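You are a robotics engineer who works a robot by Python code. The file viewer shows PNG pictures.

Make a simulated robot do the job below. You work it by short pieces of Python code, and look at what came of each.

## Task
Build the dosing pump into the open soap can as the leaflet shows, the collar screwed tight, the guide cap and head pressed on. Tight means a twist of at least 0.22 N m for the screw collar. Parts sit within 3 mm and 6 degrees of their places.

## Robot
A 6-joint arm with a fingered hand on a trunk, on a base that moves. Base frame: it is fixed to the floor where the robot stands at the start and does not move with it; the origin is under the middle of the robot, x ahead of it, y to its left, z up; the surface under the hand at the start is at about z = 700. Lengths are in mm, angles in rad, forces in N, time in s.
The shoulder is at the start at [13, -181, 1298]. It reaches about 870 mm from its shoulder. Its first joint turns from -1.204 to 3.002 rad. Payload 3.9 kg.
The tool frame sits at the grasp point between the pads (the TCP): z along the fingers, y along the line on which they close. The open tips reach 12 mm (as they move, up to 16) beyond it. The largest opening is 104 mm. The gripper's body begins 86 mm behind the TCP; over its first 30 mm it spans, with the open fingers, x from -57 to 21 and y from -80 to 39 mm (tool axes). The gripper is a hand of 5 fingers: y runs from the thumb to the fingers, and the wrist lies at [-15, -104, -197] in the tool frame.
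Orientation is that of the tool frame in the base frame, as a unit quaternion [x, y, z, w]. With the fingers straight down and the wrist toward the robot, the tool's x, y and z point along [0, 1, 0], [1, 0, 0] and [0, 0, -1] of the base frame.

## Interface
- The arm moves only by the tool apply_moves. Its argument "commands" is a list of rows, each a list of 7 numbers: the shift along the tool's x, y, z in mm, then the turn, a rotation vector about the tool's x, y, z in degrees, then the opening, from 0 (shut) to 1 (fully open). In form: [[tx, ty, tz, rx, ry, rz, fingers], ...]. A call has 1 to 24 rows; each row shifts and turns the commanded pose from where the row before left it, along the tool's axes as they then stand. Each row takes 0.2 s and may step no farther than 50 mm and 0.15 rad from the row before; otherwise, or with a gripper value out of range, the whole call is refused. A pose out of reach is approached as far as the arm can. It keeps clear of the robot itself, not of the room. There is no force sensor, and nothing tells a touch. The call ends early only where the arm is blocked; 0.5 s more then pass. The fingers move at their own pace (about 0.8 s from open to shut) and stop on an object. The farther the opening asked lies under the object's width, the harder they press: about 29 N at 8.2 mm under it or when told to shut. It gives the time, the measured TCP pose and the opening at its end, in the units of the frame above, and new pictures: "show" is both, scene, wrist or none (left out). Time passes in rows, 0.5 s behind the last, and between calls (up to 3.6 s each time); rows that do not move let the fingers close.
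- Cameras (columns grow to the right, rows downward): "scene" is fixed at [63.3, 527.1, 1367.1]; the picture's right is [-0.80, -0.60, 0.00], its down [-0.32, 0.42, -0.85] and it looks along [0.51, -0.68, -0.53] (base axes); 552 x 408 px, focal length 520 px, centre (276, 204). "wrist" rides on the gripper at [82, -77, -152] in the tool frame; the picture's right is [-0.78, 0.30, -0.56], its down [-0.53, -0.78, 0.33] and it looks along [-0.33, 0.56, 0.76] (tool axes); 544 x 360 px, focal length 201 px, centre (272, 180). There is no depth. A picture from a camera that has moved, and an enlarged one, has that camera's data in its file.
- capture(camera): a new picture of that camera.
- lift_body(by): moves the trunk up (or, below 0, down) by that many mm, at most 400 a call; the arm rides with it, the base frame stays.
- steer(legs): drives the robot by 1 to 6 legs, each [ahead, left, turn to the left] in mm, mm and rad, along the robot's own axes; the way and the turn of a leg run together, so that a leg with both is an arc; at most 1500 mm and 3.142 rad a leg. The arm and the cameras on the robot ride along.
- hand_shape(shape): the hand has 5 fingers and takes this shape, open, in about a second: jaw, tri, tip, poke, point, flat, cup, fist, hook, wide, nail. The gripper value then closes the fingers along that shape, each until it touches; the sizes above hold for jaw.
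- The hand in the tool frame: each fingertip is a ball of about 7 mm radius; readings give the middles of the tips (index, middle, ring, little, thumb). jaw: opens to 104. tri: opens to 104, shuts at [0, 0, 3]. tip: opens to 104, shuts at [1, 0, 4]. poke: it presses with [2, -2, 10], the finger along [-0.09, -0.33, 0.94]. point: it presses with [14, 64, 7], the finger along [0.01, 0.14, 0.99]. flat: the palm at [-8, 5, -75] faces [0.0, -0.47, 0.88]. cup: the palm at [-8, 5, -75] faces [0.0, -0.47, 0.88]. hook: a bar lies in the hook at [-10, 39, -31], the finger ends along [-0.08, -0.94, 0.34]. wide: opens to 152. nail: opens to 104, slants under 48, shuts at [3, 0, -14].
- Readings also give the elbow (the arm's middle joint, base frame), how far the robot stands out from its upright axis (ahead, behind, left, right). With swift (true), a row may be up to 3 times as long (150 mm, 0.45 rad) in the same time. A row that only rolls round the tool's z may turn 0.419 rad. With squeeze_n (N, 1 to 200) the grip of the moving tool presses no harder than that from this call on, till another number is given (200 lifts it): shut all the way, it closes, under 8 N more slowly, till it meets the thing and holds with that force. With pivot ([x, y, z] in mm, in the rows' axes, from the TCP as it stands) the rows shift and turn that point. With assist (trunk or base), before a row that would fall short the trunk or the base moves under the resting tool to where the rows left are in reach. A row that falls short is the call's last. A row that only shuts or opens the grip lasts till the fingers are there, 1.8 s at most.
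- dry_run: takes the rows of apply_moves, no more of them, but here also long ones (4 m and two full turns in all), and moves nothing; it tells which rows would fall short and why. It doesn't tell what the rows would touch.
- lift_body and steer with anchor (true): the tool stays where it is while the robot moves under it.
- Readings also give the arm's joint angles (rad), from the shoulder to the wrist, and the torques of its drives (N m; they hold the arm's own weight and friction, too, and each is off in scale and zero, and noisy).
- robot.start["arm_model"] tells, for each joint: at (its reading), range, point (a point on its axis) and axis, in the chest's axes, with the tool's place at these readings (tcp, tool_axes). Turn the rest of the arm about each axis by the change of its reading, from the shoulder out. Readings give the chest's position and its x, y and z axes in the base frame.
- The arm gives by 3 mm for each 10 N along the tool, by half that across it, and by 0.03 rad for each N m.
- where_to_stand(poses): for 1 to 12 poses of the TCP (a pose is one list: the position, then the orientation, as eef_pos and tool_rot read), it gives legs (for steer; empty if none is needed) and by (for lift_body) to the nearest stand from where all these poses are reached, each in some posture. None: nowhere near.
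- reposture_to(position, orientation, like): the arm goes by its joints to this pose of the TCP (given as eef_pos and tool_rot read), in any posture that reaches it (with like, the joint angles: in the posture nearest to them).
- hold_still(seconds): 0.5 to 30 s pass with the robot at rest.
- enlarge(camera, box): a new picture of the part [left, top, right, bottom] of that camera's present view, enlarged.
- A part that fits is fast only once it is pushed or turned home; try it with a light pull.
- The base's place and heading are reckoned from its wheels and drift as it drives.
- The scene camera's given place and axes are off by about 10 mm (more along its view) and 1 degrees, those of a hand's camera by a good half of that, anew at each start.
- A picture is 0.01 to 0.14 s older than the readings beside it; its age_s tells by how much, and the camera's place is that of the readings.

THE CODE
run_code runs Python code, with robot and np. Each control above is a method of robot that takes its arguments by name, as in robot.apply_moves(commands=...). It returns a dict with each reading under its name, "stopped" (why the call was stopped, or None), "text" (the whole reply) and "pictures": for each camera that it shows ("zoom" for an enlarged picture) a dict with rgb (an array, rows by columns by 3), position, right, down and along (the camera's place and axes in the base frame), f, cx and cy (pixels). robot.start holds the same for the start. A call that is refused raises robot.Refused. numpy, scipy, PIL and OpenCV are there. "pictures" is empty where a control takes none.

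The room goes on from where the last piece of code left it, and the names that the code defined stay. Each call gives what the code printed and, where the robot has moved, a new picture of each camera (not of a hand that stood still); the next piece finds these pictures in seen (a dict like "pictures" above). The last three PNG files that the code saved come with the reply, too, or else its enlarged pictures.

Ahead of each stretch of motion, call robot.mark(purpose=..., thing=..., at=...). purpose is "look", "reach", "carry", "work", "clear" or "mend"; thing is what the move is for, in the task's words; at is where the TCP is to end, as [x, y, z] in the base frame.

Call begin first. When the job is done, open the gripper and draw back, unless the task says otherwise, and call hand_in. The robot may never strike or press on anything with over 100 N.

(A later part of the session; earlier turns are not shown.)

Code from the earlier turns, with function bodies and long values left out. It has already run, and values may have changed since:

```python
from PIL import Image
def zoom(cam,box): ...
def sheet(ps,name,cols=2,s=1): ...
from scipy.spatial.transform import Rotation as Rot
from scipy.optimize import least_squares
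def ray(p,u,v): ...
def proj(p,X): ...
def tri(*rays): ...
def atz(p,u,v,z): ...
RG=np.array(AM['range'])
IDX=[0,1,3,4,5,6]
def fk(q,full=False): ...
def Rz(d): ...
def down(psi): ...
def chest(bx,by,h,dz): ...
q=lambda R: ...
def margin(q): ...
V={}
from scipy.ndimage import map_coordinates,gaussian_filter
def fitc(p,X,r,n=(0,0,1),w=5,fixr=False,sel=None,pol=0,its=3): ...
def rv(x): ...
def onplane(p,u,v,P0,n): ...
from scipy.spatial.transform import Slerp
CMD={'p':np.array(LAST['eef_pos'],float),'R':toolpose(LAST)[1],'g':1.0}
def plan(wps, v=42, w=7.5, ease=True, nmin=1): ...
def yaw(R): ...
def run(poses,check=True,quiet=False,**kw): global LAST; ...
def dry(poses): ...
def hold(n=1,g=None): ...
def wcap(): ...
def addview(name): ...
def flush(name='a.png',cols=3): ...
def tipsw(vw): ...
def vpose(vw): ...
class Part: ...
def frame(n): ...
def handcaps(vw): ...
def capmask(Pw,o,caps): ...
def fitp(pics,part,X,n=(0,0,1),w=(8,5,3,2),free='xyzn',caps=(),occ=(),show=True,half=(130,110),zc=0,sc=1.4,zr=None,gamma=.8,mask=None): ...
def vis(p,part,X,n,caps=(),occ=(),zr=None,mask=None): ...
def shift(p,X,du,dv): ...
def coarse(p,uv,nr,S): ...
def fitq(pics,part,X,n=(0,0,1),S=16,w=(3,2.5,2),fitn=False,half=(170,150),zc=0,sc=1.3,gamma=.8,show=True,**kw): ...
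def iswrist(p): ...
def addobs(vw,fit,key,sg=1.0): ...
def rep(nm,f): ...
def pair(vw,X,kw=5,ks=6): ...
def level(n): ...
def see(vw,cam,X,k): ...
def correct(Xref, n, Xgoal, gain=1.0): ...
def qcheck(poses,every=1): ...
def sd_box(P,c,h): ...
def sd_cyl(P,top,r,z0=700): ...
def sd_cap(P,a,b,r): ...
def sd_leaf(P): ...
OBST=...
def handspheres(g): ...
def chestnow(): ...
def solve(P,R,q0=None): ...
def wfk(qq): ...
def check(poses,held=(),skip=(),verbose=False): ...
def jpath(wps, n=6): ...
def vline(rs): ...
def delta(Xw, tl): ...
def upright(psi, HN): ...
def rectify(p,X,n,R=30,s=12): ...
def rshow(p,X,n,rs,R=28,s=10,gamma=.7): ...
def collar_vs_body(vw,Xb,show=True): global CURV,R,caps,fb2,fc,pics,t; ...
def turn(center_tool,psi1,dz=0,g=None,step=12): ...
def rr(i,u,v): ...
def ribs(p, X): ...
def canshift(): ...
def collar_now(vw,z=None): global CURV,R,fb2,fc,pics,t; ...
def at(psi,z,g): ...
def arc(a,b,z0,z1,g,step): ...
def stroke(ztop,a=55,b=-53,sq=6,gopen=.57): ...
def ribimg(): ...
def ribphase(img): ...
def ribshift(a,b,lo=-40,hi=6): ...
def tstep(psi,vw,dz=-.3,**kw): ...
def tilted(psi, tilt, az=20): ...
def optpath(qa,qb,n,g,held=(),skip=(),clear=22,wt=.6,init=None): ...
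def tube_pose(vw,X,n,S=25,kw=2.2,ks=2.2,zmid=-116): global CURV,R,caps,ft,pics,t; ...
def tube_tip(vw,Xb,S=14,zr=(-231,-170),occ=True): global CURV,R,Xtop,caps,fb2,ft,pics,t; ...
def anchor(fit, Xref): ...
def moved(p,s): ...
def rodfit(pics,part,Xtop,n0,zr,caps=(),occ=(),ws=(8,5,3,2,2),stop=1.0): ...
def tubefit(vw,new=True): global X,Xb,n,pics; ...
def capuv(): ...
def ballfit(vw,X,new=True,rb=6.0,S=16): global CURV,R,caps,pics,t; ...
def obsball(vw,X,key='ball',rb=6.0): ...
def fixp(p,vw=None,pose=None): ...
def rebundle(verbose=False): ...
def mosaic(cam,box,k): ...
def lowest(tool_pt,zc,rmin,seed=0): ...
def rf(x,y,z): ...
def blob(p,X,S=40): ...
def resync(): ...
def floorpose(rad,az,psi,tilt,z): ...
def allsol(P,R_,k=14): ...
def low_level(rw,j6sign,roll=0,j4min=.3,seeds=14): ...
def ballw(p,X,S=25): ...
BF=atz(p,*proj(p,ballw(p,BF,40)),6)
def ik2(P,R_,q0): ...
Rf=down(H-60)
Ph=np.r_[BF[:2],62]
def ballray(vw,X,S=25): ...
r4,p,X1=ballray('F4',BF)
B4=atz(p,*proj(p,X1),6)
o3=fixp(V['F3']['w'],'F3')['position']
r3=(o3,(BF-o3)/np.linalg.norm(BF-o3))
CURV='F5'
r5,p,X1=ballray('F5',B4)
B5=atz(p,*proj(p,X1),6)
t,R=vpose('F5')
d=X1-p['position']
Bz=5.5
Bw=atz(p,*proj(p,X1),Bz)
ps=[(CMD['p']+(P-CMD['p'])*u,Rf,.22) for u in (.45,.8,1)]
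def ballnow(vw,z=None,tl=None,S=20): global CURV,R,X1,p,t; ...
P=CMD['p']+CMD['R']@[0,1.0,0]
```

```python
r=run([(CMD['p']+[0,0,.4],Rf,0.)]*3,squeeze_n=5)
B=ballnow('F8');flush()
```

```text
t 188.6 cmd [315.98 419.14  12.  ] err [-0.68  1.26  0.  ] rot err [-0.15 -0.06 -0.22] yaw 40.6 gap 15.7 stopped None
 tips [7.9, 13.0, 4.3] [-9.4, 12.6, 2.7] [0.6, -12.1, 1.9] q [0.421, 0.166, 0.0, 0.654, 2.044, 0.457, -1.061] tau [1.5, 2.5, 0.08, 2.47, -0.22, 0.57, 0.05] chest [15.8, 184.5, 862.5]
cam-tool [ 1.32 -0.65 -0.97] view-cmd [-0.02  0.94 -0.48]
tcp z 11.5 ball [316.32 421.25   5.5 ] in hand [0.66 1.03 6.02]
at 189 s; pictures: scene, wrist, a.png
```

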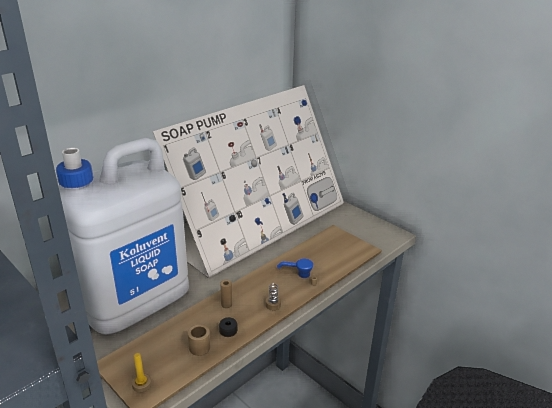

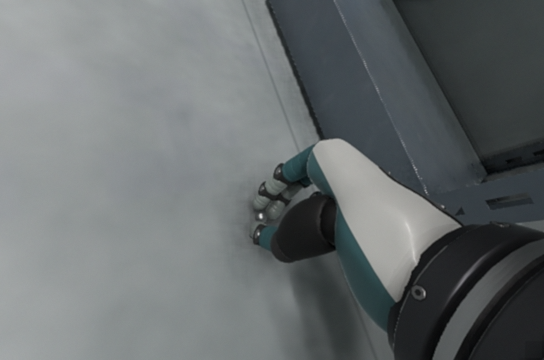

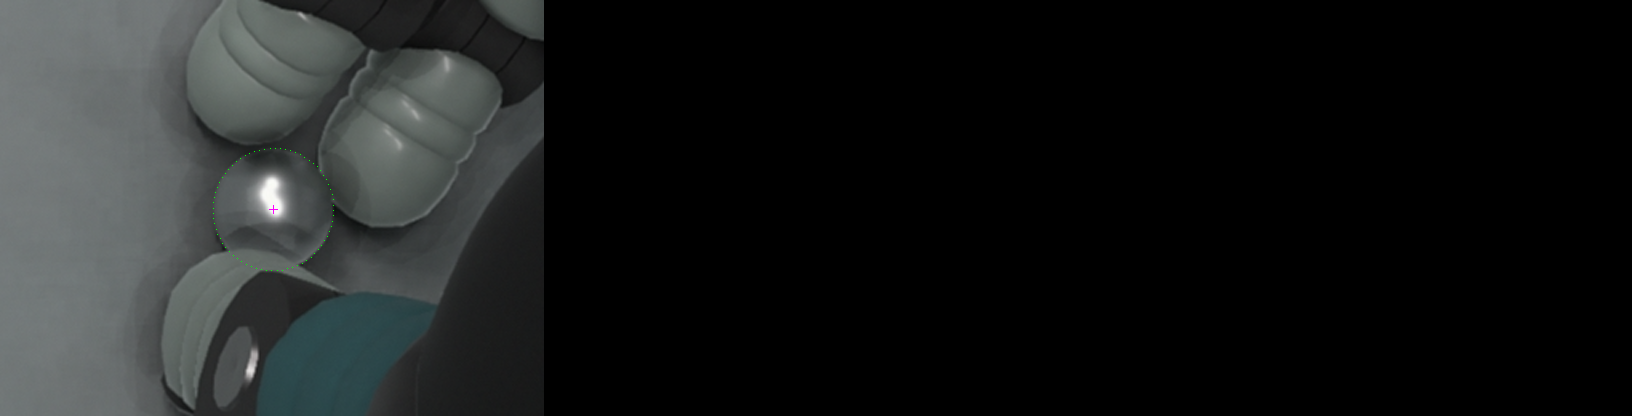

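```python
r=run(hold(2,0.),squeeze_n=5)
B=ballnow('F9')
P=CMD['p'].copy()
r=run([(P+[0,0,d],Rf,0.) for d in (0,.7,2,4,6)],squeeze_n=1.5)
tl=np.array([.5,1.5,6.])
B=ballnow('F10',tl=tl)
r=robot.hold_still(seconds=3);LAST=r;print(r['time_s'],r['finger_gap'],r['fingertips'])
B=ballnow('F11',tl=tl);flush()
```

```text
t 189.8 cmd [315.98 419.14  12.  ] err [-0.28  0.86  0.5 ] rot err [-0.1  -0.21 -0.22] yaw 40.6 gap 3.0 stopped None
 tips [8.4, 7.8, 3.8] [-8.1, 8.0, 3.4] [0.2, -10.1, 2.7] q [0.419, 0.168, 0.0, 0.66, 2.049, 0.459, -1.066] tau [1.93, 2.0, 0.0, 2.42, -0.02, -0.03, 0.05] chest [15.6, 184.2, 862.6]
cam-tool [ 0.83 -0.96 -1.71] view-cmd [ 0.13  0.38 -0.35]
tcp z 11.6 ball [316.8  421.23   5.5 ] in hand [0.87 1.62 6.14]
t 191.3 cmd [315.98 419.14  18.  ] err [-0.08  0.16 -1.3 ] rot err [-0.2  -0.16 -0.17] yaw 40.6 gap 2.7 stopped None
 tips [8.4, 7.8, 3.8] [-8.9, 5.9, 4.3] [-0.4, -11.0, 2.8] q [0.377, 0.176, 0.0, 0.738, 2.131, 0.475, -1.145] tau [1.79, 3.11, -0.27, 3.0, -0.06, 0.33, 0.0] chest [15.8, 184.5, 862.5]
cam-tool [-0.58 -0.16 -1.33] view-cmd [-0.37  0.08 -1.96]
tcp z 16.0 ball [315.76 420.3   10.03] in hand [0.75 0.82 6.  ]
194.3 2.0 [[8.4, 7.8, 3.8], [-8.1, 8.2, 4.1], [-25.0, -6.3, -59.4], [-35.3, -8.2, -64.9], [-0.4, -11.0, 2.8]]
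cam-tool [-0.64 -0.06 -1.28] view-cmd [-0.4   0.03 -2.04]
tcp z 16.0 ball [315.33 420.49   9.96] in hand [1.19 0.66 6.  ]
at 194 s; pictures: scene, wrist, a.png
```

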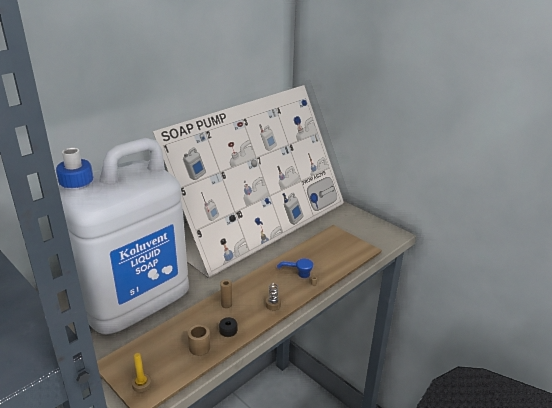

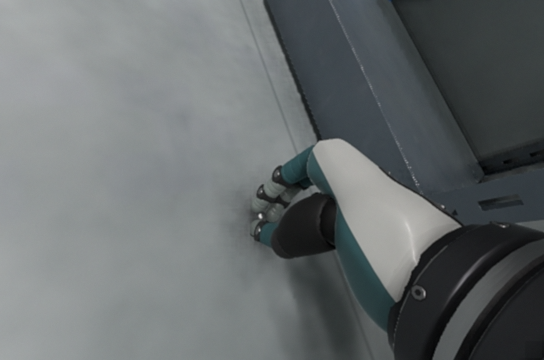

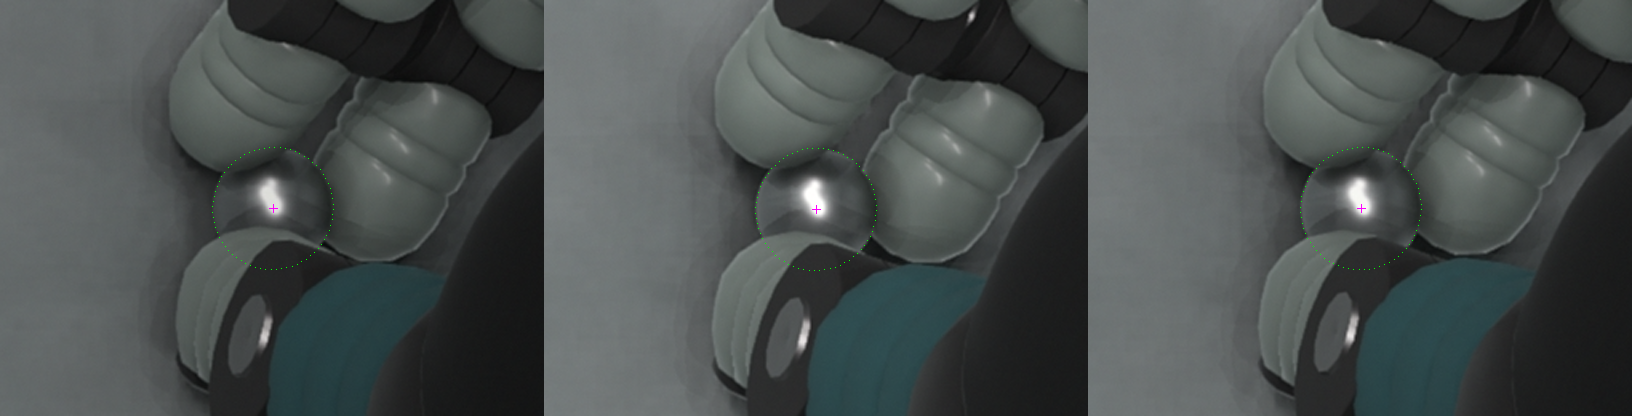

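```python
for i in range(3):
    r=robot.hold_still(seconds=3);LAST=r;print(r['time_s'],r['finger_gap'],r['fingertips'][0],r['fingertips'][1],r['fingertips'][4])
    B=ballnow('F1%d'%(2+i),tl=tl)
flush()
```

```text
197.3 2.0 [8.4, 7.8, 3.8] [-8.1, 8.2, 4.1] [-0.4, -11.0, 2.8]
cam-tool [-0.64 -0.06 -1.28] view-cmd [-0.4   0.03 -2.04]
tcp z 16.0 ball [315.31 420.47   9.96] in hand [1.18 0.64 6.  ]
200.3 2.0 [8.4, 7.8, 3.8] [-8.1, 8.2, 4.1] [-0.4, -11.0, 2.8]
cam-tool [-0.64 -0.16 -1.28] view-cmd [-0.4  -0.02 -2.04]
tcp z 16.0 ball [315.33 420.44   9.96] in hand [1.19 0.67 6.  ]
203.3 2.0 [8.4, 7.8, 3.8] [-8.1, 8.2, 4.1] [-0.4, -11.0, 2.8]
cam-tool [-0.64 -0.16 -1.28] view-cmd [-0.4  -0.02 -2.04]
tcp z 16.0 ball [315.32 420.43   9.96] in hand [1.18 0.66 6.  ]
at 203 s; pictures: scene, wrist, a.png
```

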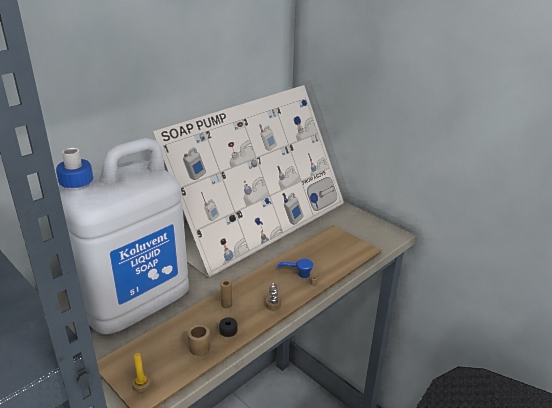

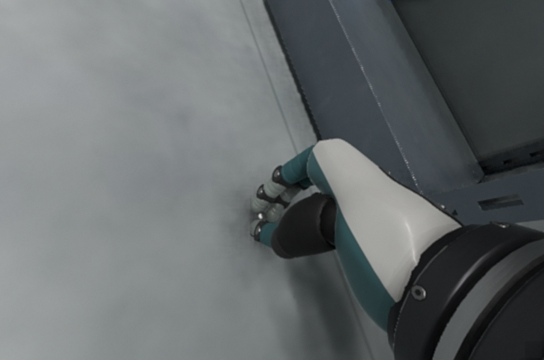

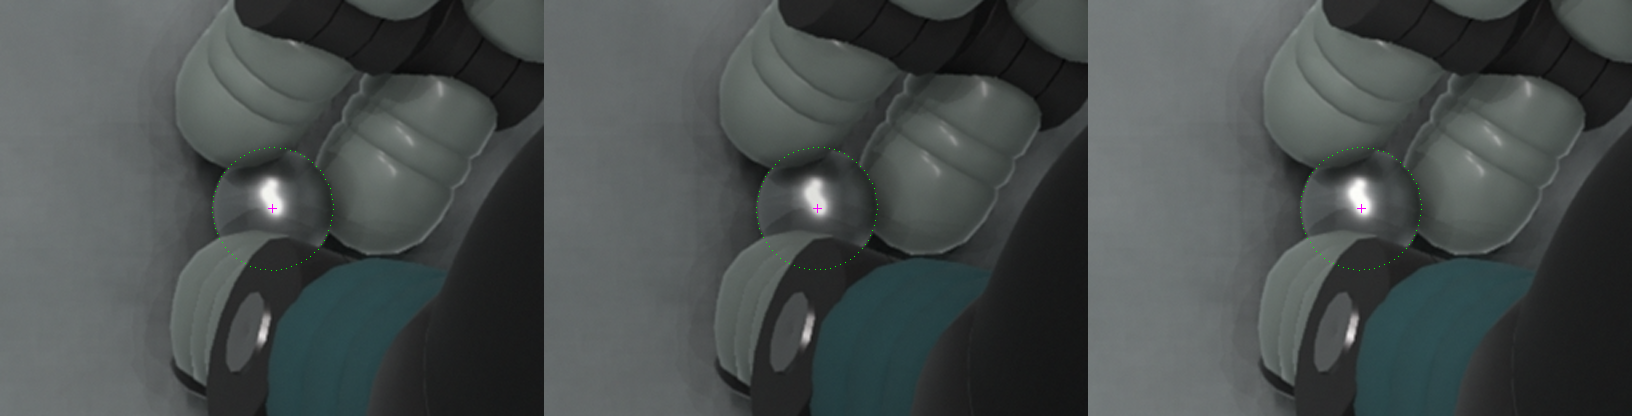

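```python
import inspect
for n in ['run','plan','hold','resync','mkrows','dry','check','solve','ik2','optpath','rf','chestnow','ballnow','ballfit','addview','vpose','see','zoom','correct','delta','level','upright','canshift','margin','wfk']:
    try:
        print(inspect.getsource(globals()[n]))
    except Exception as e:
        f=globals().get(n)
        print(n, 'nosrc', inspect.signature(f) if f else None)
print(CMD)
print({k:v for k,v in LAST.items() if k not in('pictures','text')})
print(OBST)
```

```text
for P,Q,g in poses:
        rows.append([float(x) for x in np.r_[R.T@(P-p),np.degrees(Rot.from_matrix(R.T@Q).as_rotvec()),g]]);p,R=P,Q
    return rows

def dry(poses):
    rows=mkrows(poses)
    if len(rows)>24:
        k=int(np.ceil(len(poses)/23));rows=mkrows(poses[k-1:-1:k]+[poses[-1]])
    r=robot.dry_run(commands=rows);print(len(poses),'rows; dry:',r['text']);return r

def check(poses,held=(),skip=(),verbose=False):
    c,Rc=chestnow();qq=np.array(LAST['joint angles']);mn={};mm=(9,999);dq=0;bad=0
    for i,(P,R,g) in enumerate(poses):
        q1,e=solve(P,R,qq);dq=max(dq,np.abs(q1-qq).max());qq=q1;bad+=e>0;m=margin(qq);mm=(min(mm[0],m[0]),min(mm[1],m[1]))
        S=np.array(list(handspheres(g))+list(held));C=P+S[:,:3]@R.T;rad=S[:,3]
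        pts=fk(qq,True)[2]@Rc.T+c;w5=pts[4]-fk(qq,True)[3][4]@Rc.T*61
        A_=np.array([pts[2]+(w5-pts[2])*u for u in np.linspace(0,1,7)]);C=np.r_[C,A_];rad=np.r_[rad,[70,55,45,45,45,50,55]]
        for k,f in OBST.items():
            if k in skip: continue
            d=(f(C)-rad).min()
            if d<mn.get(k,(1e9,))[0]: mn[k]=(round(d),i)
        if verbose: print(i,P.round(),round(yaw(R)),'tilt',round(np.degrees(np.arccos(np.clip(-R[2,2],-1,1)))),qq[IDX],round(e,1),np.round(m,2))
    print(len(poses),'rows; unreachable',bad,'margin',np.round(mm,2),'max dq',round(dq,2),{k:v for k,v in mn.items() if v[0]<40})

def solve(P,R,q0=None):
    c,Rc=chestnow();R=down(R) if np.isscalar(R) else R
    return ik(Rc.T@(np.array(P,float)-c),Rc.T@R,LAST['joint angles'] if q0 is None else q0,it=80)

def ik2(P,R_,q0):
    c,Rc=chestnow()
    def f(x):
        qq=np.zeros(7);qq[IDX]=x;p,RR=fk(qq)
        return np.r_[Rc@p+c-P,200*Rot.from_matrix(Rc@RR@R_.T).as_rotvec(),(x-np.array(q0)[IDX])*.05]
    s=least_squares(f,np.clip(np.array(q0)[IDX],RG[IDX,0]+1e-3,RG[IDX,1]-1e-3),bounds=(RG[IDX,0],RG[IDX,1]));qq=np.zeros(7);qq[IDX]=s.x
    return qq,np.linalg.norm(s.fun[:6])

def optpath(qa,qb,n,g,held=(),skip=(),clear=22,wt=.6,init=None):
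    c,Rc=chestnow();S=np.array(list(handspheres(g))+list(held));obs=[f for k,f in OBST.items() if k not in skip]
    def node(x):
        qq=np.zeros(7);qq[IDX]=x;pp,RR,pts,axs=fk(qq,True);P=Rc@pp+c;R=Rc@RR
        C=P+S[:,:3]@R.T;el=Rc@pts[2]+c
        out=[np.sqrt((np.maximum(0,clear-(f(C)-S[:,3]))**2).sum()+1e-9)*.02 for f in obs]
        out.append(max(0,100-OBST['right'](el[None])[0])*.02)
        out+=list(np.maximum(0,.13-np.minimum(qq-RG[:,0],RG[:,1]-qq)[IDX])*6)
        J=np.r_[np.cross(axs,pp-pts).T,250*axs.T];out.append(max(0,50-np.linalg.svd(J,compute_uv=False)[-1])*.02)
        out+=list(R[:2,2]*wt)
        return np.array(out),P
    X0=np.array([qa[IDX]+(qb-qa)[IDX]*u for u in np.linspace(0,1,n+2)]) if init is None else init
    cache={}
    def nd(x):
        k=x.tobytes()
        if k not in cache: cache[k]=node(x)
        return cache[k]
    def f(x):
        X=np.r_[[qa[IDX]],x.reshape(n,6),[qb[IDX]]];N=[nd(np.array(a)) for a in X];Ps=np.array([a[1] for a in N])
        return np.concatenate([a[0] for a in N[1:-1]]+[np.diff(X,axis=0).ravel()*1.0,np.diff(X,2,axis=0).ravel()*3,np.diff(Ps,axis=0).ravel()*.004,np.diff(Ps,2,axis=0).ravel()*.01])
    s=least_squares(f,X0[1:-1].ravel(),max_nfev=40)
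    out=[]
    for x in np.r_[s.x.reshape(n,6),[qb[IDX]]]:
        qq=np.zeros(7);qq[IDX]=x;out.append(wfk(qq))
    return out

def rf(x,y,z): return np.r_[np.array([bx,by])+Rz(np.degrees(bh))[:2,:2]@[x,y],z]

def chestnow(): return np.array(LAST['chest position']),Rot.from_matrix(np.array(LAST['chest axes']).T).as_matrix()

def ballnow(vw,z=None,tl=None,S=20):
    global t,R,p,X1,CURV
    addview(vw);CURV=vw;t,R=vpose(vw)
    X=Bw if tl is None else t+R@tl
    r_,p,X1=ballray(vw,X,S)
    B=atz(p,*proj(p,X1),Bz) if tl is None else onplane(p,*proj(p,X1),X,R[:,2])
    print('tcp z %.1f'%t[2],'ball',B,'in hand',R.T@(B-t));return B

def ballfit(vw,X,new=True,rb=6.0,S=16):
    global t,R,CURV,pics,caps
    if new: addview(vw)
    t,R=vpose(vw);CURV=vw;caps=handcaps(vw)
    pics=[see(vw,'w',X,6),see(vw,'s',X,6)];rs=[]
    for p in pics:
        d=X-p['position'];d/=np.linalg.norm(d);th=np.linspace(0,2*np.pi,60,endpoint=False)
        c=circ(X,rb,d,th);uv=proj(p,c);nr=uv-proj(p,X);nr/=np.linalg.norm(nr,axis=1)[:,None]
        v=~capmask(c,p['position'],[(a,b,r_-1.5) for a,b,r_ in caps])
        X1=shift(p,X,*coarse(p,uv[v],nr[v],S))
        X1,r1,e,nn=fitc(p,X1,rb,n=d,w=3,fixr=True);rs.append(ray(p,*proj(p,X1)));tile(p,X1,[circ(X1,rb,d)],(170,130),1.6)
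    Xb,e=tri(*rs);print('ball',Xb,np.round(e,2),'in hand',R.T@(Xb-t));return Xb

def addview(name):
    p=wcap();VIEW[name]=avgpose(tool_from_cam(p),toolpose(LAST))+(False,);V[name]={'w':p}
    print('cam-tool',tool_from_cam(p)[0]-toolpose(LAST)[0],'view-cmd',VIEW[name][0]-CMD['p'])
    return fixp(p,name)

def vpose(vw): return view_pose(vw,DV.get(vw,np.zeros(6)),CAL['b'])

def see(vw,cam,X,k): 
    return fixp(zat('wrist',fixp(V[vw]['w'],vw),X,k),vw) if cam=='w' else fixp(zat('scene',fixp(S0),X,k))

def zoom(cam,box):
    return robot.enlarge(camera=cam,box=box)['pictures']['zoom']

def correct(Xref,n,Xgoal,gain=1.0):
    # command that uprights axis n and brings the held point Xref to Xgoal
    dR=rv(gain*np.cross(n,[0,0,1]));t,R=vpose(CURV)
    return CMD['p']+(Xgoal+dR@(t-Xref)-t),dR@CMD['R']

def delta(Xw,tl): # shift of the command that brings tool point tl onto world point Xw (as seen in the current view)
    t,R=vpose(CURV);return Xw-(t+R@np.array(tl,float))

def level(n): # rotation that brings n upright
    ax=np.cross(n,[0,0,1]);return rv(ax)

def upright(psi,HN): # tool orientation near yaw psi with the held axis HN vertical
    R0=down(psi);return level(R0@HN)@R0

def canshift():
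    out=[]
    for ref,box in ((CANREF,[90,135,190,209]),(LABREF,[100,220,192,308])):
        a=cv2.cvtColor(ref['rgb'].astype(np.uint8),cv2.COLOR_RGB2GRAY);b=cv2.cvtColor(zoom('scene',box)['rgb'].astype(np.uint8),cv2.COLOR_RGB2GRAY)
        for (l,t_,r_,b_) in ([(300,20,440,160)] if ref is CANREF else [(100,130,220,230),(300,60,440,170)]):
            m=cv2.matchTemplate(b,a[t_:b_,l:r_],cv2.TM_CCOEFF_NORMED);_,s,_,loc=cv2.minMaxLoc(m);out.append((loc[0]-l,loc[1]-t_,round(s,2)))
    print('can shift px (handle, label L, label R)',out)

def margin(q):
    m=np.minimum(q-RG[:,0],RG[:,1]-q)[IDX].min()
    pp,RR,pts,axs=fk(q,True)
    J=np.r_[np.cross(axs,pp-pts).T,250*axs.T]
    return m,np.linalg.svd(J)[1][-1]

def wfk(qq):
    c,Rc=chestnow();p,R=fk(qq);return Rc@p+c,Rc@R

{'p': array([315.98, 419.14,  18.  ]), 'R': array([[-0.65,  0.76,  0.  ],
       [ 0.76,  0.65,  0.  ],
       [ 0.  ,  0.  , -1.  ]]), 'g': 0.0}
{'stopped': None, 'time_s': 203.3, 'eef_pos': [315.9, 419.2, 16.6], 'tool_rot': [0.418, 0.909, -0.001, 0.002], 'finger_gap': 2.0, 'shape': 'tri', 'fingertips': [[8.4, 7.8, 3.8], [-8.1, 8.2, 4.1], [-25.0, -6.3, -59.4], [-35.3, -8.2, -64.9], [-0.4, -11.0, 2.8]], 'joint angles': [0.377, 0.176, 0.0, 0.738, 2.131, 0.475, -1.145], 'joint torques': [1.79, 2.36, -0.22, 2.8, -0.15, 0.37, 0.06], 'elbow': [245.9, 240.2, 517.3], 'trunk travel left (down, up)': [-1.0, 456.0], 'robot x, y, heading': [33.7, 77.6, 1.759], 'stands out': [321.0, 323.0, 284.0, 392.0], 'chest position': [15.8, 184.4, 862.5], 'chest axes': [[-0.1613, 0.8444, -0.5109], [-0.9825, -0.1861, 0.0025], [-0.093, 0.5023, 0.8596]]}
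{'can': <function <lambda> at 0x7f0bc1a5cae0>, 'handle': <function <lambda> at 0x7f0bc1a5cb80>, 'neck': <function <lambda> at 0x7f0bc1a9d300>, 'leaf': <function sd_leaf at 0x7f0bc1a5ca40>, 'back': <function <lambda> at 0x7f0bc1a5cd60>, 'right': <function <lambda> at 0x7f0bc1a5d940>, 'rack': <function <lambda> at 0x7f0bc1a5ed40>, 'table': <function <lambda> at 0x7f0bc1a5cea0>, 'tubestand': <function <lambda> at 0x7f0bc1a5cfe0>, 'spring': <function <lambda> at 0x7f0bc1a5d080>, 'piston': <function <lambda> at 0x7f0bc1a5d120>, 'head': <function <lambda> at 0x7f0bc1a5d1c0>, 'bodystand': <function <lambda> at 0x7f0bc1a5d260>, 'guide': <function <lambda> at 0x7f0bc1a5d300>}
at 203 s; pictures: none, as the robot has not moved
```

```python
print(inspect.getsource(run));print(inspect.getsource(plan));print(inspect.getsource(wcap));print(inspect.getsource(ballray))
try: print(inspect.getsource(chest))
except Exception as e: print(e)
ps=robot.capture(camera='scene')['pictures']['scene'];pw=robot.capture(camera='wrist')['pictures']['wrist']
sheet([ps,pw],'a.png',2,1.6)
```

```text
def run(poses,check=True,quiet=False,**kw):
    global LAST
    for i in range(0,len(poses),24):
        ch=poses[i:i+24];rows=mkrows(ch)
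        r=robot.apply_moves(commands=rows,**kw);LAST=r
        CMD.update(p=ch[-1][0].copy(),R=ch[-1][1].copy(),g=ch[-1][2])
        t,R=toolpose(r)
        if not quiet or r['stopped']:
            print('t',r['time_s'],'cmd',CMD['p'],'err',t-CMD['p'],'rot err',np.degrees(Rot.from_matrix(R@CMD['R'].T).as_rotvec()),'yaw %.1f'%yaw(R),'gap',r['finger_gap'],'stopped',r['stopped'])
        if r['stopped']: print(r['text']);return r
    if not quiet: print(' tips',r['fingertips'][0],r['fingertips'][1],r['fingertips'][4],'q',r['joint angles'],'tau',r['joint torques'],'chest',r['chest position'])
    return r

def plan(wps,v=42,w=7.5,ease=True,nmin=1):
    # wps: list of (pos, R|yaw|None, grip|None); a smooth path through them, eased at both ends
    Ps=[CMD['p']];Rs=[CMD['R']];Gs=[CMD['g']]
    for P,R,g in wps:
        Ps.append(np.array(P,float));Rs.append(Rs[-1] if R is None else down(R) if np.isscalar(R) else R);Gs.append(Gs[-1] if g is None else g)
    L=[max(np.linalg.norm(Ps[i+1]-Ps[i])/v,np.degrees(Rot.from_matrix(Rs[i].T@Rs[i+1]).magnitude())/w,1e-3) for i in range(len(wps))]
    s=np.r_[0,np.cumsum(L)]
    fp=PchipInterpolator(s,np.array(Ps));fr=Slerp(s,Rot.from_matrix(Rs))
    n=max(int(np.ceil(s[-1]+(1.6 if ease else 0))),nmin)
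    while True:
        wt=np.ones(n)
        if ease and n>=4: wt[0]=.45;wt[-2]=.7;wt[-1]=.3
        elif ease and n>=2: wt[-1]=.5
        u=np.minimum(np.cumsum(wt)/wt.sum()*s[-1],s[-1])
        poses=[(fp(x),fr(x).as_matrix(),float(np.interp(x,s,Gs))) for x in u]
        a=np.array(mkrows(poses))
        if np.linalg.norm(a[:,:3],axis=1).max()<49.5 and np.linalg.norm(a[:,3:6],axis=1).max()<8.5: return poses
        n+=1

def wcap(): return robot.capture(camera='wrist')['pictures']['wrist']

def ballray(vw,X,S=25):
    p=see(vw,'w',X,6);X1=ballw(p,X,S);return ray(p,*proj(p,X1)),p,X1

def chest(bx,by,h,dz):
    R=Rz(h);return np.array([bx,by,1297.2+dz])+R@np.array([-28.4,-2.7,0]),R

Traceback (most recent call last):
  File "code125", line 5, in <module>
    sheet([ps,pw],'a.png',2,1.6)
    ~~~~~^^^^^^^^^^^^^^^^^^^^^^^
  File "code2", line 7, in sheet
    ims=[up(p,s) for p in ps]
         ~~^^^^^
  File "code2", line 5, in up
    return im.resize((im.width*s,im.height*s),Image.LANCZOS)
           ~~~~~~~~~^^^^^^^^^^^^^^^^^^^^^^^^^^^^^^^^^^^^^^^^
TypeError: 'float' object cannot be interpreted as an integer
at 203 s; pictures: none, as the robot has not moved
```

```python
sheet([ps,pw],'a.png',2,1)
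print(ps['position'],pw['position'])
print(robot.where_to_stand(poses=[[739.4,156.3,1032]+[float(x) for x in q(down(0))]])['text'] if callable(q) else q)
```

```text
[  63.3  527.1 1367.1] [203.6 431.6 167.3]
legs: [[75.0, -75.0, 0.0]]
by: 100.0
at 203 s; pictures: scene, wrist, a.png
```

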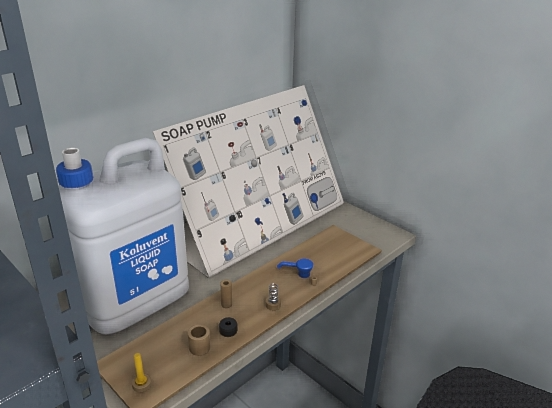

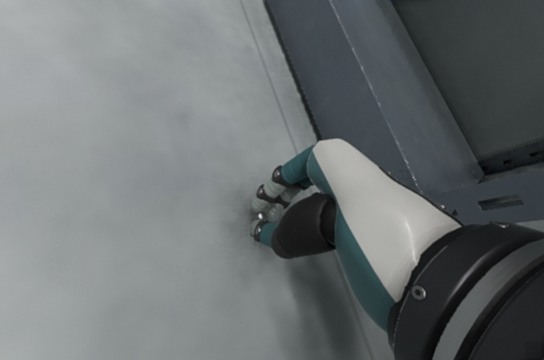

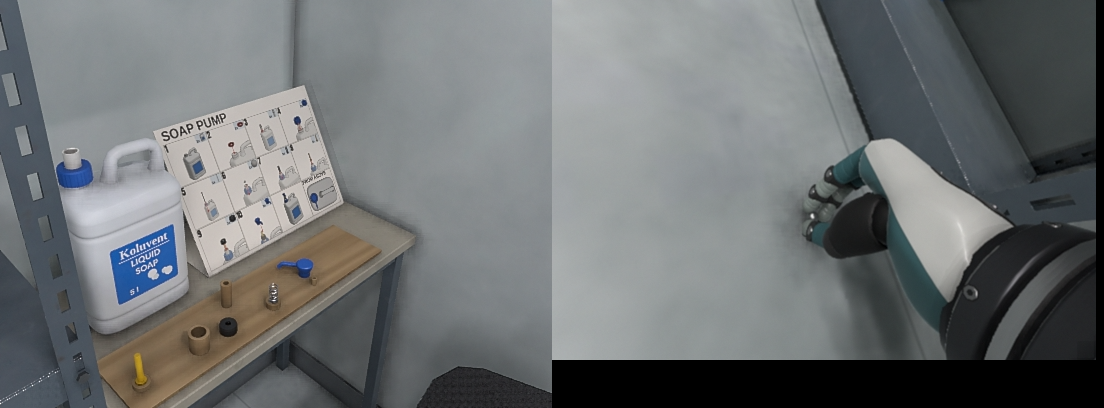

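```python
bx,by,bh=LAST['robot x, y, heading']
c0,Rc0=chestnow();Rb=Rz(np.degrees(bh))
cl0=Rb.T@(c0-[bx,by,0]);Rl0=Rb.T@Rc0
cl1=np.array([-26.1,-2.6,1297.2]);Rl1=np.array(robot.start['chest axes']).T
def chestl(u,ub=None):
    ub=u if ub is None else ub
    R=Slerp([0,1],Rot.from_matrix([Rl0,Rl1]))(min(ub,1)).as_matrix()
    c=cl0+(cl1-cl0)*np.array([min(ub,1),min(ub,1),u]);return c,R
def ikl(P,R_,q0,c,Rc):
    def f(x):
        qq=np.zeros(7);qq[IDX]=x;p,RR=fk(qq)
        return np.r_[Rc@p+c-P,200*Rot.from_matrix(Rc@RR@R_.T).as_rotvec(),(x-np.array(q0)[IDX])*.05]
    s=least_squares(f,np.clip(np.array(q0)[IDX],RG[IDX,0]+1e-3,RG[IDX,1]-1e-3),bounds=(RG[IDX,0],RG[IDX,1]));qq=np.zeros(7);qq[IDX]=s.x
    return qq,np.linalg.norm(s.fun[:6])
def sim(seq,q0,n=4):
    qq=np.array(q0)
    for a,b in zip(seq[:-1],seq[1:]):
        for u in np.linspace(0,1,n+1)[1:]:
            x=np.array(a)*(1-u)+np.array(b)*u;c,Rc=chestl(x[4]/400)
            qq,e=ikl(x[:3],down(x[3]),qq,c,Rc);el=Rc@fk(qq,True)[2][2]+c
            print(x.round(),qq[IDX],round(e,1),np.round(margin(qq),2),'elbow w',(Rb@el+[bx,by,0]).round())
        print()
    return qq
pl=Rb.T@(CMD['p']-[bx,by,0]);yl=yaw(CMD['R'])-np.degrees(bh);print(pl,yl)
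qe=sim([(*pl,yl,0),(300,-300,190,-75,0),(300,-300,590,-75,400),(300,-275,900,-75,400)],LAST['joint angles'])
```

```text
[ 282.7 -341.2   18. ] -60.0
[ 287. -331.   61.  -64.    0.] [ 0.2   0.21  1.11  2.44  0.65 -1.39] 0.0 [ 0.42 69.12] elbow w [266. 188. 528.]
[ 291. -321.  104.  -68.    0.] [ 0.1   0.22  1.38  2.56  0.83 -1.47] 0.0 [ 0.3  91.68] elbow w [277. 158. 538.]
[ 296. -310.  147.  -71.    0.] [ 0.03  0.23  1.6   2.63  1.   -1.5 ] 0.0 [  0.24 105.69] elbow w [283. 138. 547.]
[ 300. -300.  190.  -75.    0.] [-0.02  0.24  1.79  2.66  1.17 -1.52] 0.0 [  0.2  109.12] elbow w [287. 125. 554.]

[ 300. -300.  290.  -75.  100.] [-0.05  0.22  1.69  2.66  1.16 -1.54] 0.0 [  0.21 111.51] elbow w [281. 121. 653.]
[ 300. -300.  390.  -75.  200.] [-0.07  0.19  1.57  2.64  1.14 -1.56] 0.0 [  0.22 112.64] elbow w [275. 120. 755.]
[ 300. -300.  490.  -75.  300.] [-0.1   0.18  1.44  2.62  1.11 -1.57] 0.0 [  0.24 111.59] elbow w [268. 122. 860.]
[ 300. -300.  590.  -75.  400.] [-0.11  0.16  1.28  2.6   1.07 -1.56] 0.0 [  0.26 106.2 ] elbow w [261. 126. 970.]

[ 300. -294.  668.  -75.  400.] [-0.22  0.19  1.65  2.68  1.31 -1.68] 0.0 [  0.18 116.06] elbow w [280.  93. 975.]
[ 300. -288.  745.  -75.  400.] [-0.26  0.24  1.94  2.74  1.54 -1.76] 0.0 [ 0.12 98.29] elbow w [297.  83. 980.]
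[ 300. -281.  822.  -75.  400.] [-0.25  0.3   2.18  2.79  1.78 -1.84] 0.0 [ 0.07 72.61] elbow w [314.  93. 984.]
[ 300. -275.  900.  -75.  400.] [-0.18  0.34  2.38  2.8   2.01 -1.92] 7.0 [ 0.   50.36] elbow w [324. 115. 986.]
at 203 s; pictures: none, as the robot has not moved
```

```python
qe=sim([(*pl,yl,0),(295,-290,170,-78,0),(295,-290,570,-78,400),(295,-290,620,-78,450),(295,-275,860,-78,450),(450,-275,980,-76,450),(600,-271,1075,-72,450),(647,-271,1033,-70,450)],LAST['joint angles'],n=2)
for yy in (-50,-60,-70,-80,-90):
    c,Rc=chestl(450/400);qq,e=ikl(np.array([647,-271,1033.]),down(yy),qe,c,Rc);print(yy,yy+28.3,qq[IDX],round(e,1),np.round(margin(qq),2))
```

```text
[ 289. -316.   94.  -69.    0.] [ 0.12  0.2   1.33  2.53  0.82 -1.43] 0.0 [ 0.34 89.13] elbow w [268. 163. 534.]
[ 295. -290.  170.  -78.    0.] [ 0.01  0.18  1.71  2.61  1.15 -1.47] 0.0 [  0.26 109.64] elbow w [268. 128. 546.]

[ 295. -290.  370.  -78.  200.] [-0.04  0.15  1.48  2.59  1.12 -1.49] 0.0 [  0.28 110.61] elbow w [258. 127. 750.]
[ 295. -290.  570.  -78.  400.] [-0.06  0.12  1.17  2.54  1.05 -1.47] 0.0 [ 0.32 97.07] elbow w [246. 137. 968.]

[ 295. -290.  595.  -78.  425.] [-0.06  0.12  1.16  2.53  1.04 -1.46] 0.0 [ 0.33 95.8 ] elbow w [246. 139. 995.]
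[ 295. -290.  620.  -78.  450.] [-0.05  0.12  1.14  2.53  1.03 -1.46] 0.0 [ 0.33 94.49] elbow w [ 245.  141. 1022.]

[ 295. -282.  740.  -78.  450.] [-0.23  0.17  1.74  2.66  1.4  -1.67] 0.0 [  0.2 113.1] elbow w [ 272.   86. 1028.]
[ 295. -275.  860.  -78.  450.] [-0.26  0.24  2.14  2.72  1.76 -1.81] 0.0 [ 0.14 76.57] elbow w [ 296.   84. 1034.]

[ 372. -275.  920.  -77.  450.] [ 0.01  0.22  2.09  2.71  1.91 -1.97] 0.0 [ 0.09 75.48] elbow w [ 275.  168. 1030.]
[ 450. -275.  980.  -76.  450.] [ 0.29  0.19  1.95  2.66  1.99 -2.11] 0.0 [ 0.01 83.66] elbow w [ 246.  252. 1048.]

[ 525. -273. 1028.  -74.  450.] [ 0.54  0.14  1.73  2.61  1.97 -2.19] 0.0 [  0.03 103.49] elbow w [ 219.  322. 1085.]
[ 600. -271. 1075.  -72.  450.] [ 0.81  0.11  1.41  2.59  1.9  -2.22] 0.0 [  0.11 115.12] elbow w [ 196.  383. 1144.]

[ 624. -271. 1054.  -71.  450.] [ 0.85  0.1   1.25  2.61  1.79 -2.17] 0.0 [  0.22 100.4 ] elbow w [ 192.  392. 1156.]
[ 647. -271. 1033.  -70.  450.] [ 0.92  0.09  1.06  2.61  1.66 -2.12] 0.0 [ 0.25 81.58] elbow w [ 188.  403. 1172.]

-50 -21.7 [ 0.81  0.16  1.22  2.82  1.55 -2.43] 0.0 [  0.05 105.04]
-60 -31.7 [ 0.86  0.12  1.16  2.7   1.61 -2.28] 0.0 [ 0.16 94.83]
-70 -41.7 [ 0.92  0.09  1.06  2.61  1.66 -2.12] 0.0 [ 0.25 81.58]
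-80 -51.7 [ 0.99  0.07  0.92  2.55  1.71 -1.95] 0.0 [ 0.3  64.75]
-90 -61.7 [ 1.1   0.06  0.72  2.52  1.73 -1.75] 0.0 [ 0.28 41.74]
at 203 s; pictures: none, as the robot has not moved
```

```python
P1=rf(295,-290,175);ps_=plan([(CMD['p']+[-2,-1,30],None,0),(P1,np.degrees(bh)-78,0)],v=32,w=5)
check(ps_)
robot.mark(purpose='mend',thing='steel ball: lift it from the floor and bring it back to the can',at=[float(x) for x in P1])
r=run(ps_,squeeze_n=1.5)
print(r['finger_gap'],r['elbow'],r['trunk travel left (down, up)'])
if not r['stopped'] and r['finger_gap']>1.2:
    robot.mark(purpose='mend',thing='steel ball: raise the trunk to work height',at=[float(P1[0]),float(P1[1]),625.])
    LAST=robot.lift_body(by=400);print(LAST['text'])
```

```text
7 rows; unreachable 0 margin [ 0.25 45.71] max dq 0.25 {}
t 205.1 cmd [263.39 421.65 175.  ] err [ 1.21 -0.55  0.7 ] rot err [ 0.03 -0.16  0.22] yaw 23.0 gap 2.0 stopped None
 tips [8.4, 7.8, 3.8] [-8.1, 8.2, 4.1] [-0.4, -11.0, 2.8] q [-0.003, 0.18, 0.0, 1.744, 2.604, 1.175, -1.478] tau [-2.56, 1.15, -0.06, 6.16, -0.13, 0.14, -0.01] chest [15.7, 184.1, 862.6]
2.0 [268.7, 122.7, 549.7] [-1.0, 456.0]
time_s: 210.5
eef_pos: [265.2, 421.8, 574.4]
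tool_rot: [0.552, 0.834, 0.0, -0.003]
finger_gap: 2.0
shape: tri
fingertips: [[8.4, 7.8, 3.8], [-8.1, 8.2, 4.1], [-25.0, -6.3, -59.4], [-35.3, -8.2, -64.9], [-0.4, -11.0, 2.8]]
joint angles: [-0.082, 0.12, 0.0, 1.216, 2.546, 1.066, -1.485]
joint torques: [6.62, 1.95, -0.01, 5.75, 0.02, 0.15, 0.01]
elbow: [250.2, 133.3, 968.0]
trunk travel left (down, up): [-401.0, 56.0]
robot x, y, heading: [33.7, 77.6, 1.759]
stands out: [326.0, 323.0, 284.0, 342.0]
chest position: [42.3, 52.0, 1296.9]
chest axes: [[-0.1862, 0.9825, -0.0097], [-0.9825, -0.1861, 0.0023], [0.0005, 0.0099, 1.0]]
at 210 s; pictures: scene, wrist
```

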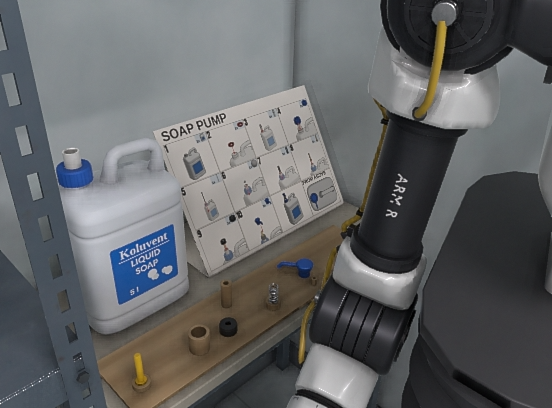

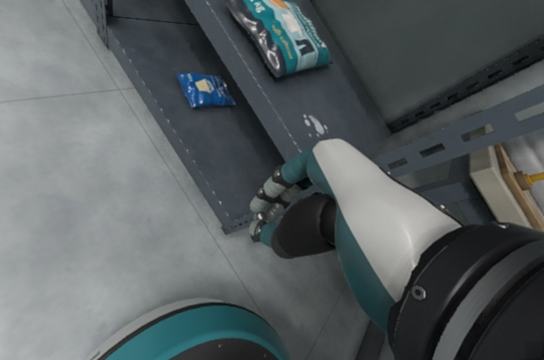

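```python
robot.mark(purpose='mend',thing='steel ball: bring it back to the can',at=[430.,-10.,860.])
LAST=robot.lift_body(by=50);resync();CMD['R']=down(yaw(CMD['R']))
P2=rf(295,-275,860);ps_=plan([(P2,np.degrees(bh)-76,0)],v=42,w=5)
check(ps_)
r=run(ps_,squeeze_n=1.5)
if not r['stopped'] and r['finger_gap']>1.2:
    x_,y_,h_=r['robot x, y, heading'];th=0.494-h_
    d_=Rz(-np.degrees(h_))[:2,:2]@np.array([41-x_,88.3-y_])
    Vm=np.array([[np.sin(th),-(1-np.cos(th))],[1-np.cos(th),np.sin(th)]])/th
    leg=np.linalg.solve(Vm,d_);print(leg,th)
    LAST=robot.steer(legs=[[float(leg[0]),float(leg[1]),float(th)]]);print(LAST['text']);resync()
```

```text
8 rows; unreachable 0 margin [ 0.12 75.03] max dq 0.19 {}
t 214.5 cmd [248.65 418.84 860.  ] err [-0.95  1.16  1.  ] rot err [ 0.16  0.03 -0.45] yaw 24.3 gap 2.2 stopped None
 tips [8.3, 9.0, 4.7] [-8.1, 8.2, 4.1] [0.6, -10.3, 2.5] q [-0.258, 0.227, 0.0, 2.168, 2.716, 1.766, -1.85] tau [6.05, 1.47, -0.05, 6.38, -0.17, -0.36, -0.01] chest [42.0, 50.4, 1345.0]
[13.69 -2.13] -1.265
time_s: 218.3
eef_pos: [430.6, -12.9, 860.4]
tool_rot: [0.934, 0.356, 0.001, 0.0]
finger_gap: 0.0
shape: tri
fingertips: [[9.1, 3.2, 4.3], [-8.8, 3.4, 3.7], [-25.0, -6.3, -58.5], [-36.3, -7.6, -62.8], [0.3, -6.3, 3.0]]
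joint angles: [-0.258, 0.225, 0.0, 2.168, 2.714, 1.765, -1.85]
joint torques: [5.53, 1.67, 0.0, 6.47, -0.05, -0.29, -0.01]
elbow: [122.9, -156.8, 1028.4]
trunk travel left (down, up): [-449.0, 9.0]
robot x, y, heading: [43.2, 93.5, 0.487]
stands out: [328.0, 307.0, 284.0, 321.0]
chest position: [15.8, 71.9, 1344.9]
chest axes: [[0.8822, 0.4708, 0.0], [-0.4708, 0.8822, 0.0023], [0.0011, -0.002, 1.0]]
at 219 s; pictures: scene, wrist
```

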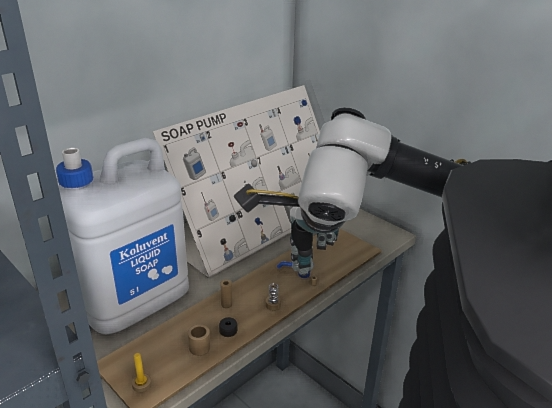

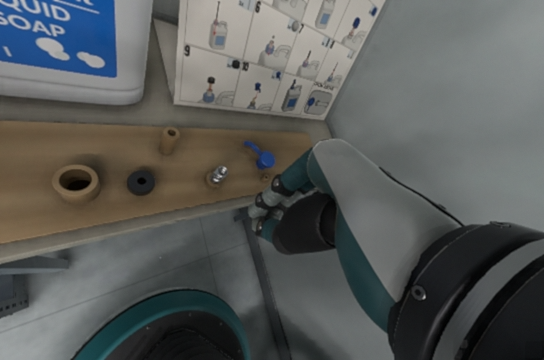

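```python
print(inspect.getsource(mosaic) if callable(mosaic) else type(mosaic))
addview('L1')
ims=[]
for (l,t_) in [(0,180),(136,180),(272,180),(0,270),(136,270),(272,270)]:
    ims.append(zoom('wrist',[l,t_,l+136,t_+90]))
for p in ims: p['rgb']=(255*(p['rgb']/255.)**.7).astype(np.uint8)
sheet(ims,'a.png',3,1)
```

```text
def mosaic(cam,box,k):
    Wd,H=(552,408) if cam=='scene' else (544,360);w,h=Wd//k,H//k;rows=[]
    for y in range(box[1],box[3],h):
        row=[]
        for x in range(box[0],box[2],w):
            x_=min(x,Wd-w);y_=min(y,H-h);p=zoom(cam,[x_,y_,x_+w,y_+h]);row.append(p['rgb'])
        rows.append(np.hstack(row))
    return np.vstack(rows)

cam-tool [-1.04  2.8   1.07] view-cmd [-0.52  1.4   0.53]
at 220 s; pictures: a.png
```

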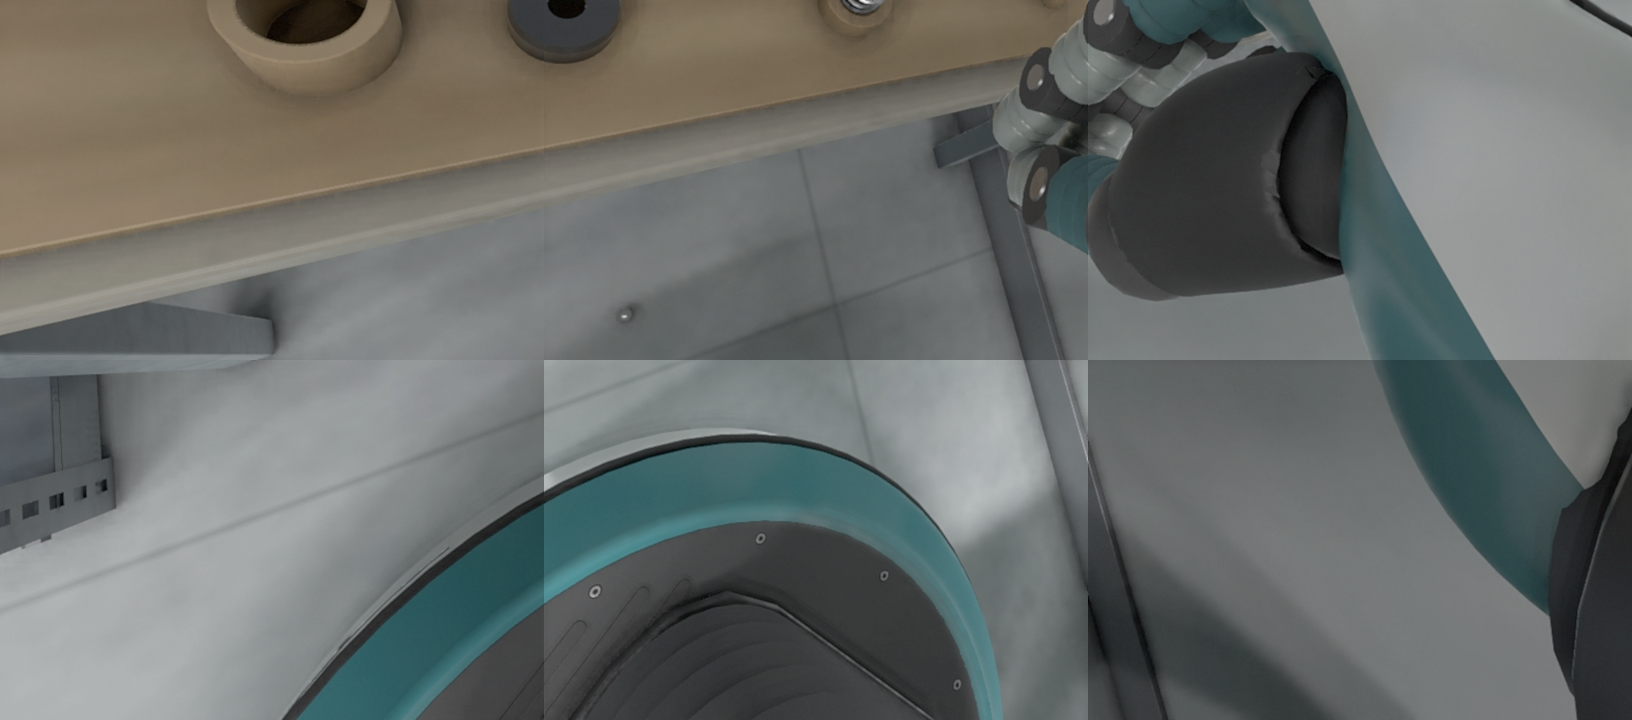

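```python
for i in range(2):
    p=fixp(zoom('wrist',[112,228,202,288]),'L1')
    g_=p['rgb'].astype(float).mean(2);hp=gaussian_filter(g_,1.2)-gaussian_filter(g_,6)
    sub=hp[120:240,200:340];j=np.unravel_index(sub.argmax(),sub.shape);uv=(j[1]+200,j[0]+120)
    print(uv,atz(p,*uv,6))
B2=atz(p,*uv,6)
M=mosaic('wrist',[0,180,272,360],4);M=(255*(M/255.)**.75).astype(np.uint8);Image.fromarray(M).save('b.png')
sheet([p],'a.png',1,1)
pw=fixp(V['L1']['w'],'L1')
for nm,uv in dict(legL=(68,268),tabL=(0,262),tabR=(248,206),legR=(245,218),baseF=(185,287),post=(27,305)).items():
    print(nm,atz(pw,*uv,0),atz(pw,*uv,690))
```

```text
(np.int64(266), np.int64(187)) [423.01 -13.05   6.  ]
(np.int64(266), np.int64(187)) [423.01 -13.05   6.  ]
legL [515.07 234.14   0.  ] [462.05 140.43 690.  ]
tabL [604.3  367.62   0.  ] [490.83 183.47 690.  ]
tabR [ 492.63 -520.91    0.  ] [ 454.82 -103.05  690.  ]
legR [ 435.45 -473.53    0.  ] [436.38 -87.77 690.  ]
baseF [264.87 -80.96   0.  ] [381.38  38.82 690.  ]
post [451.71 337.4    0.  ] [441.62 173.72 690.  ]
at 220 s; pictures: b.png, a.png
```

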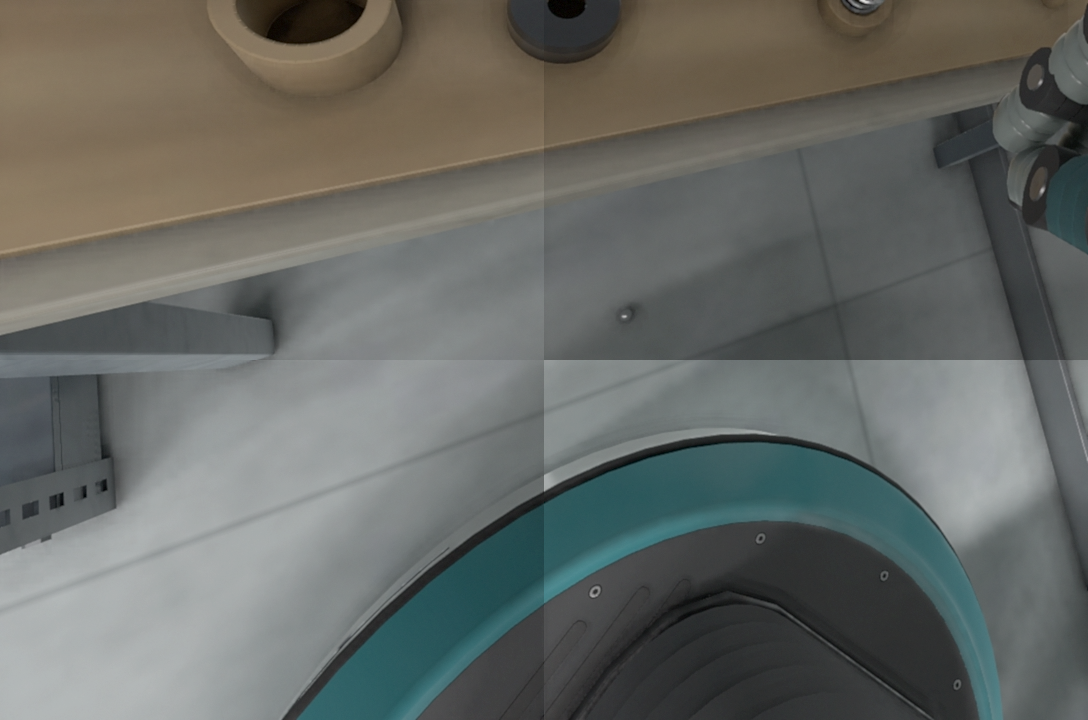

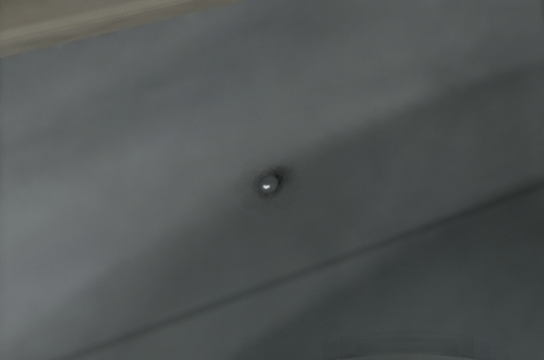

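```python
bx,by,bh=LAST['robot x, y, heading'];Rb=Rz(np.degrees(bh))
bl=Rb.T@(B2-[bx,by,0]);leg=bl[:2]-[283,-341];print(bl,leg)
robot.mark(purpose='mend',thing='steel ball: stand so that it can be picked from the floor',at=[398.,48.,860.])
LAST=robot.steer(legs=[[float(leg[0]),float(leg[1]),0.0]]);print(LAST['text']);resync()
addview('L2')
```

```text
[ 285.79 -271.9     6.  ] [ 2.79 69.1 ]
time_s: 221.8
eef_pos: [398.4, 50.3, 860.8]
tool_rot: [0.934, 0.356, 0.001, -0.001]
finger_gap: 0.0
shape: tri
fingertips: [[9.1, 3.2, 4.3], [-8.8, 3.4, 3.7], [-25.0, -6.3, -58.5], [-36.4, -8.7, -64.4], [0.3, -6.3, 3.0]]
joint angles: [-0.258, 0.229, 0.0, 2.168, 2.719, 1.765, -1.847]
joint torques: [5.58, 2.15, -0.18, 6.42, -0.02, -0.35, 0.11]
elbow: [91.6, -94.3, 1027.1]
trunk travel left (down, up): [-449.0, 9.0]
robot x, y, heading: [10.3, 152.5, 0.488]
stands out: [328.0, 307.0, 284.0, 320.0]
chest position: [-14.1, 133.9, 1344.4]
chest axes: [[0.882, 0.4712, 0.0001], [-0.4712, 0.882, 0.0018], [0.0008, -0.0016, 1.0]]
cam-tool [2.01 1.95 0.13] view-cmd [1.   0.97 0.06]
at 222 s; pictures: scene, wrist
```

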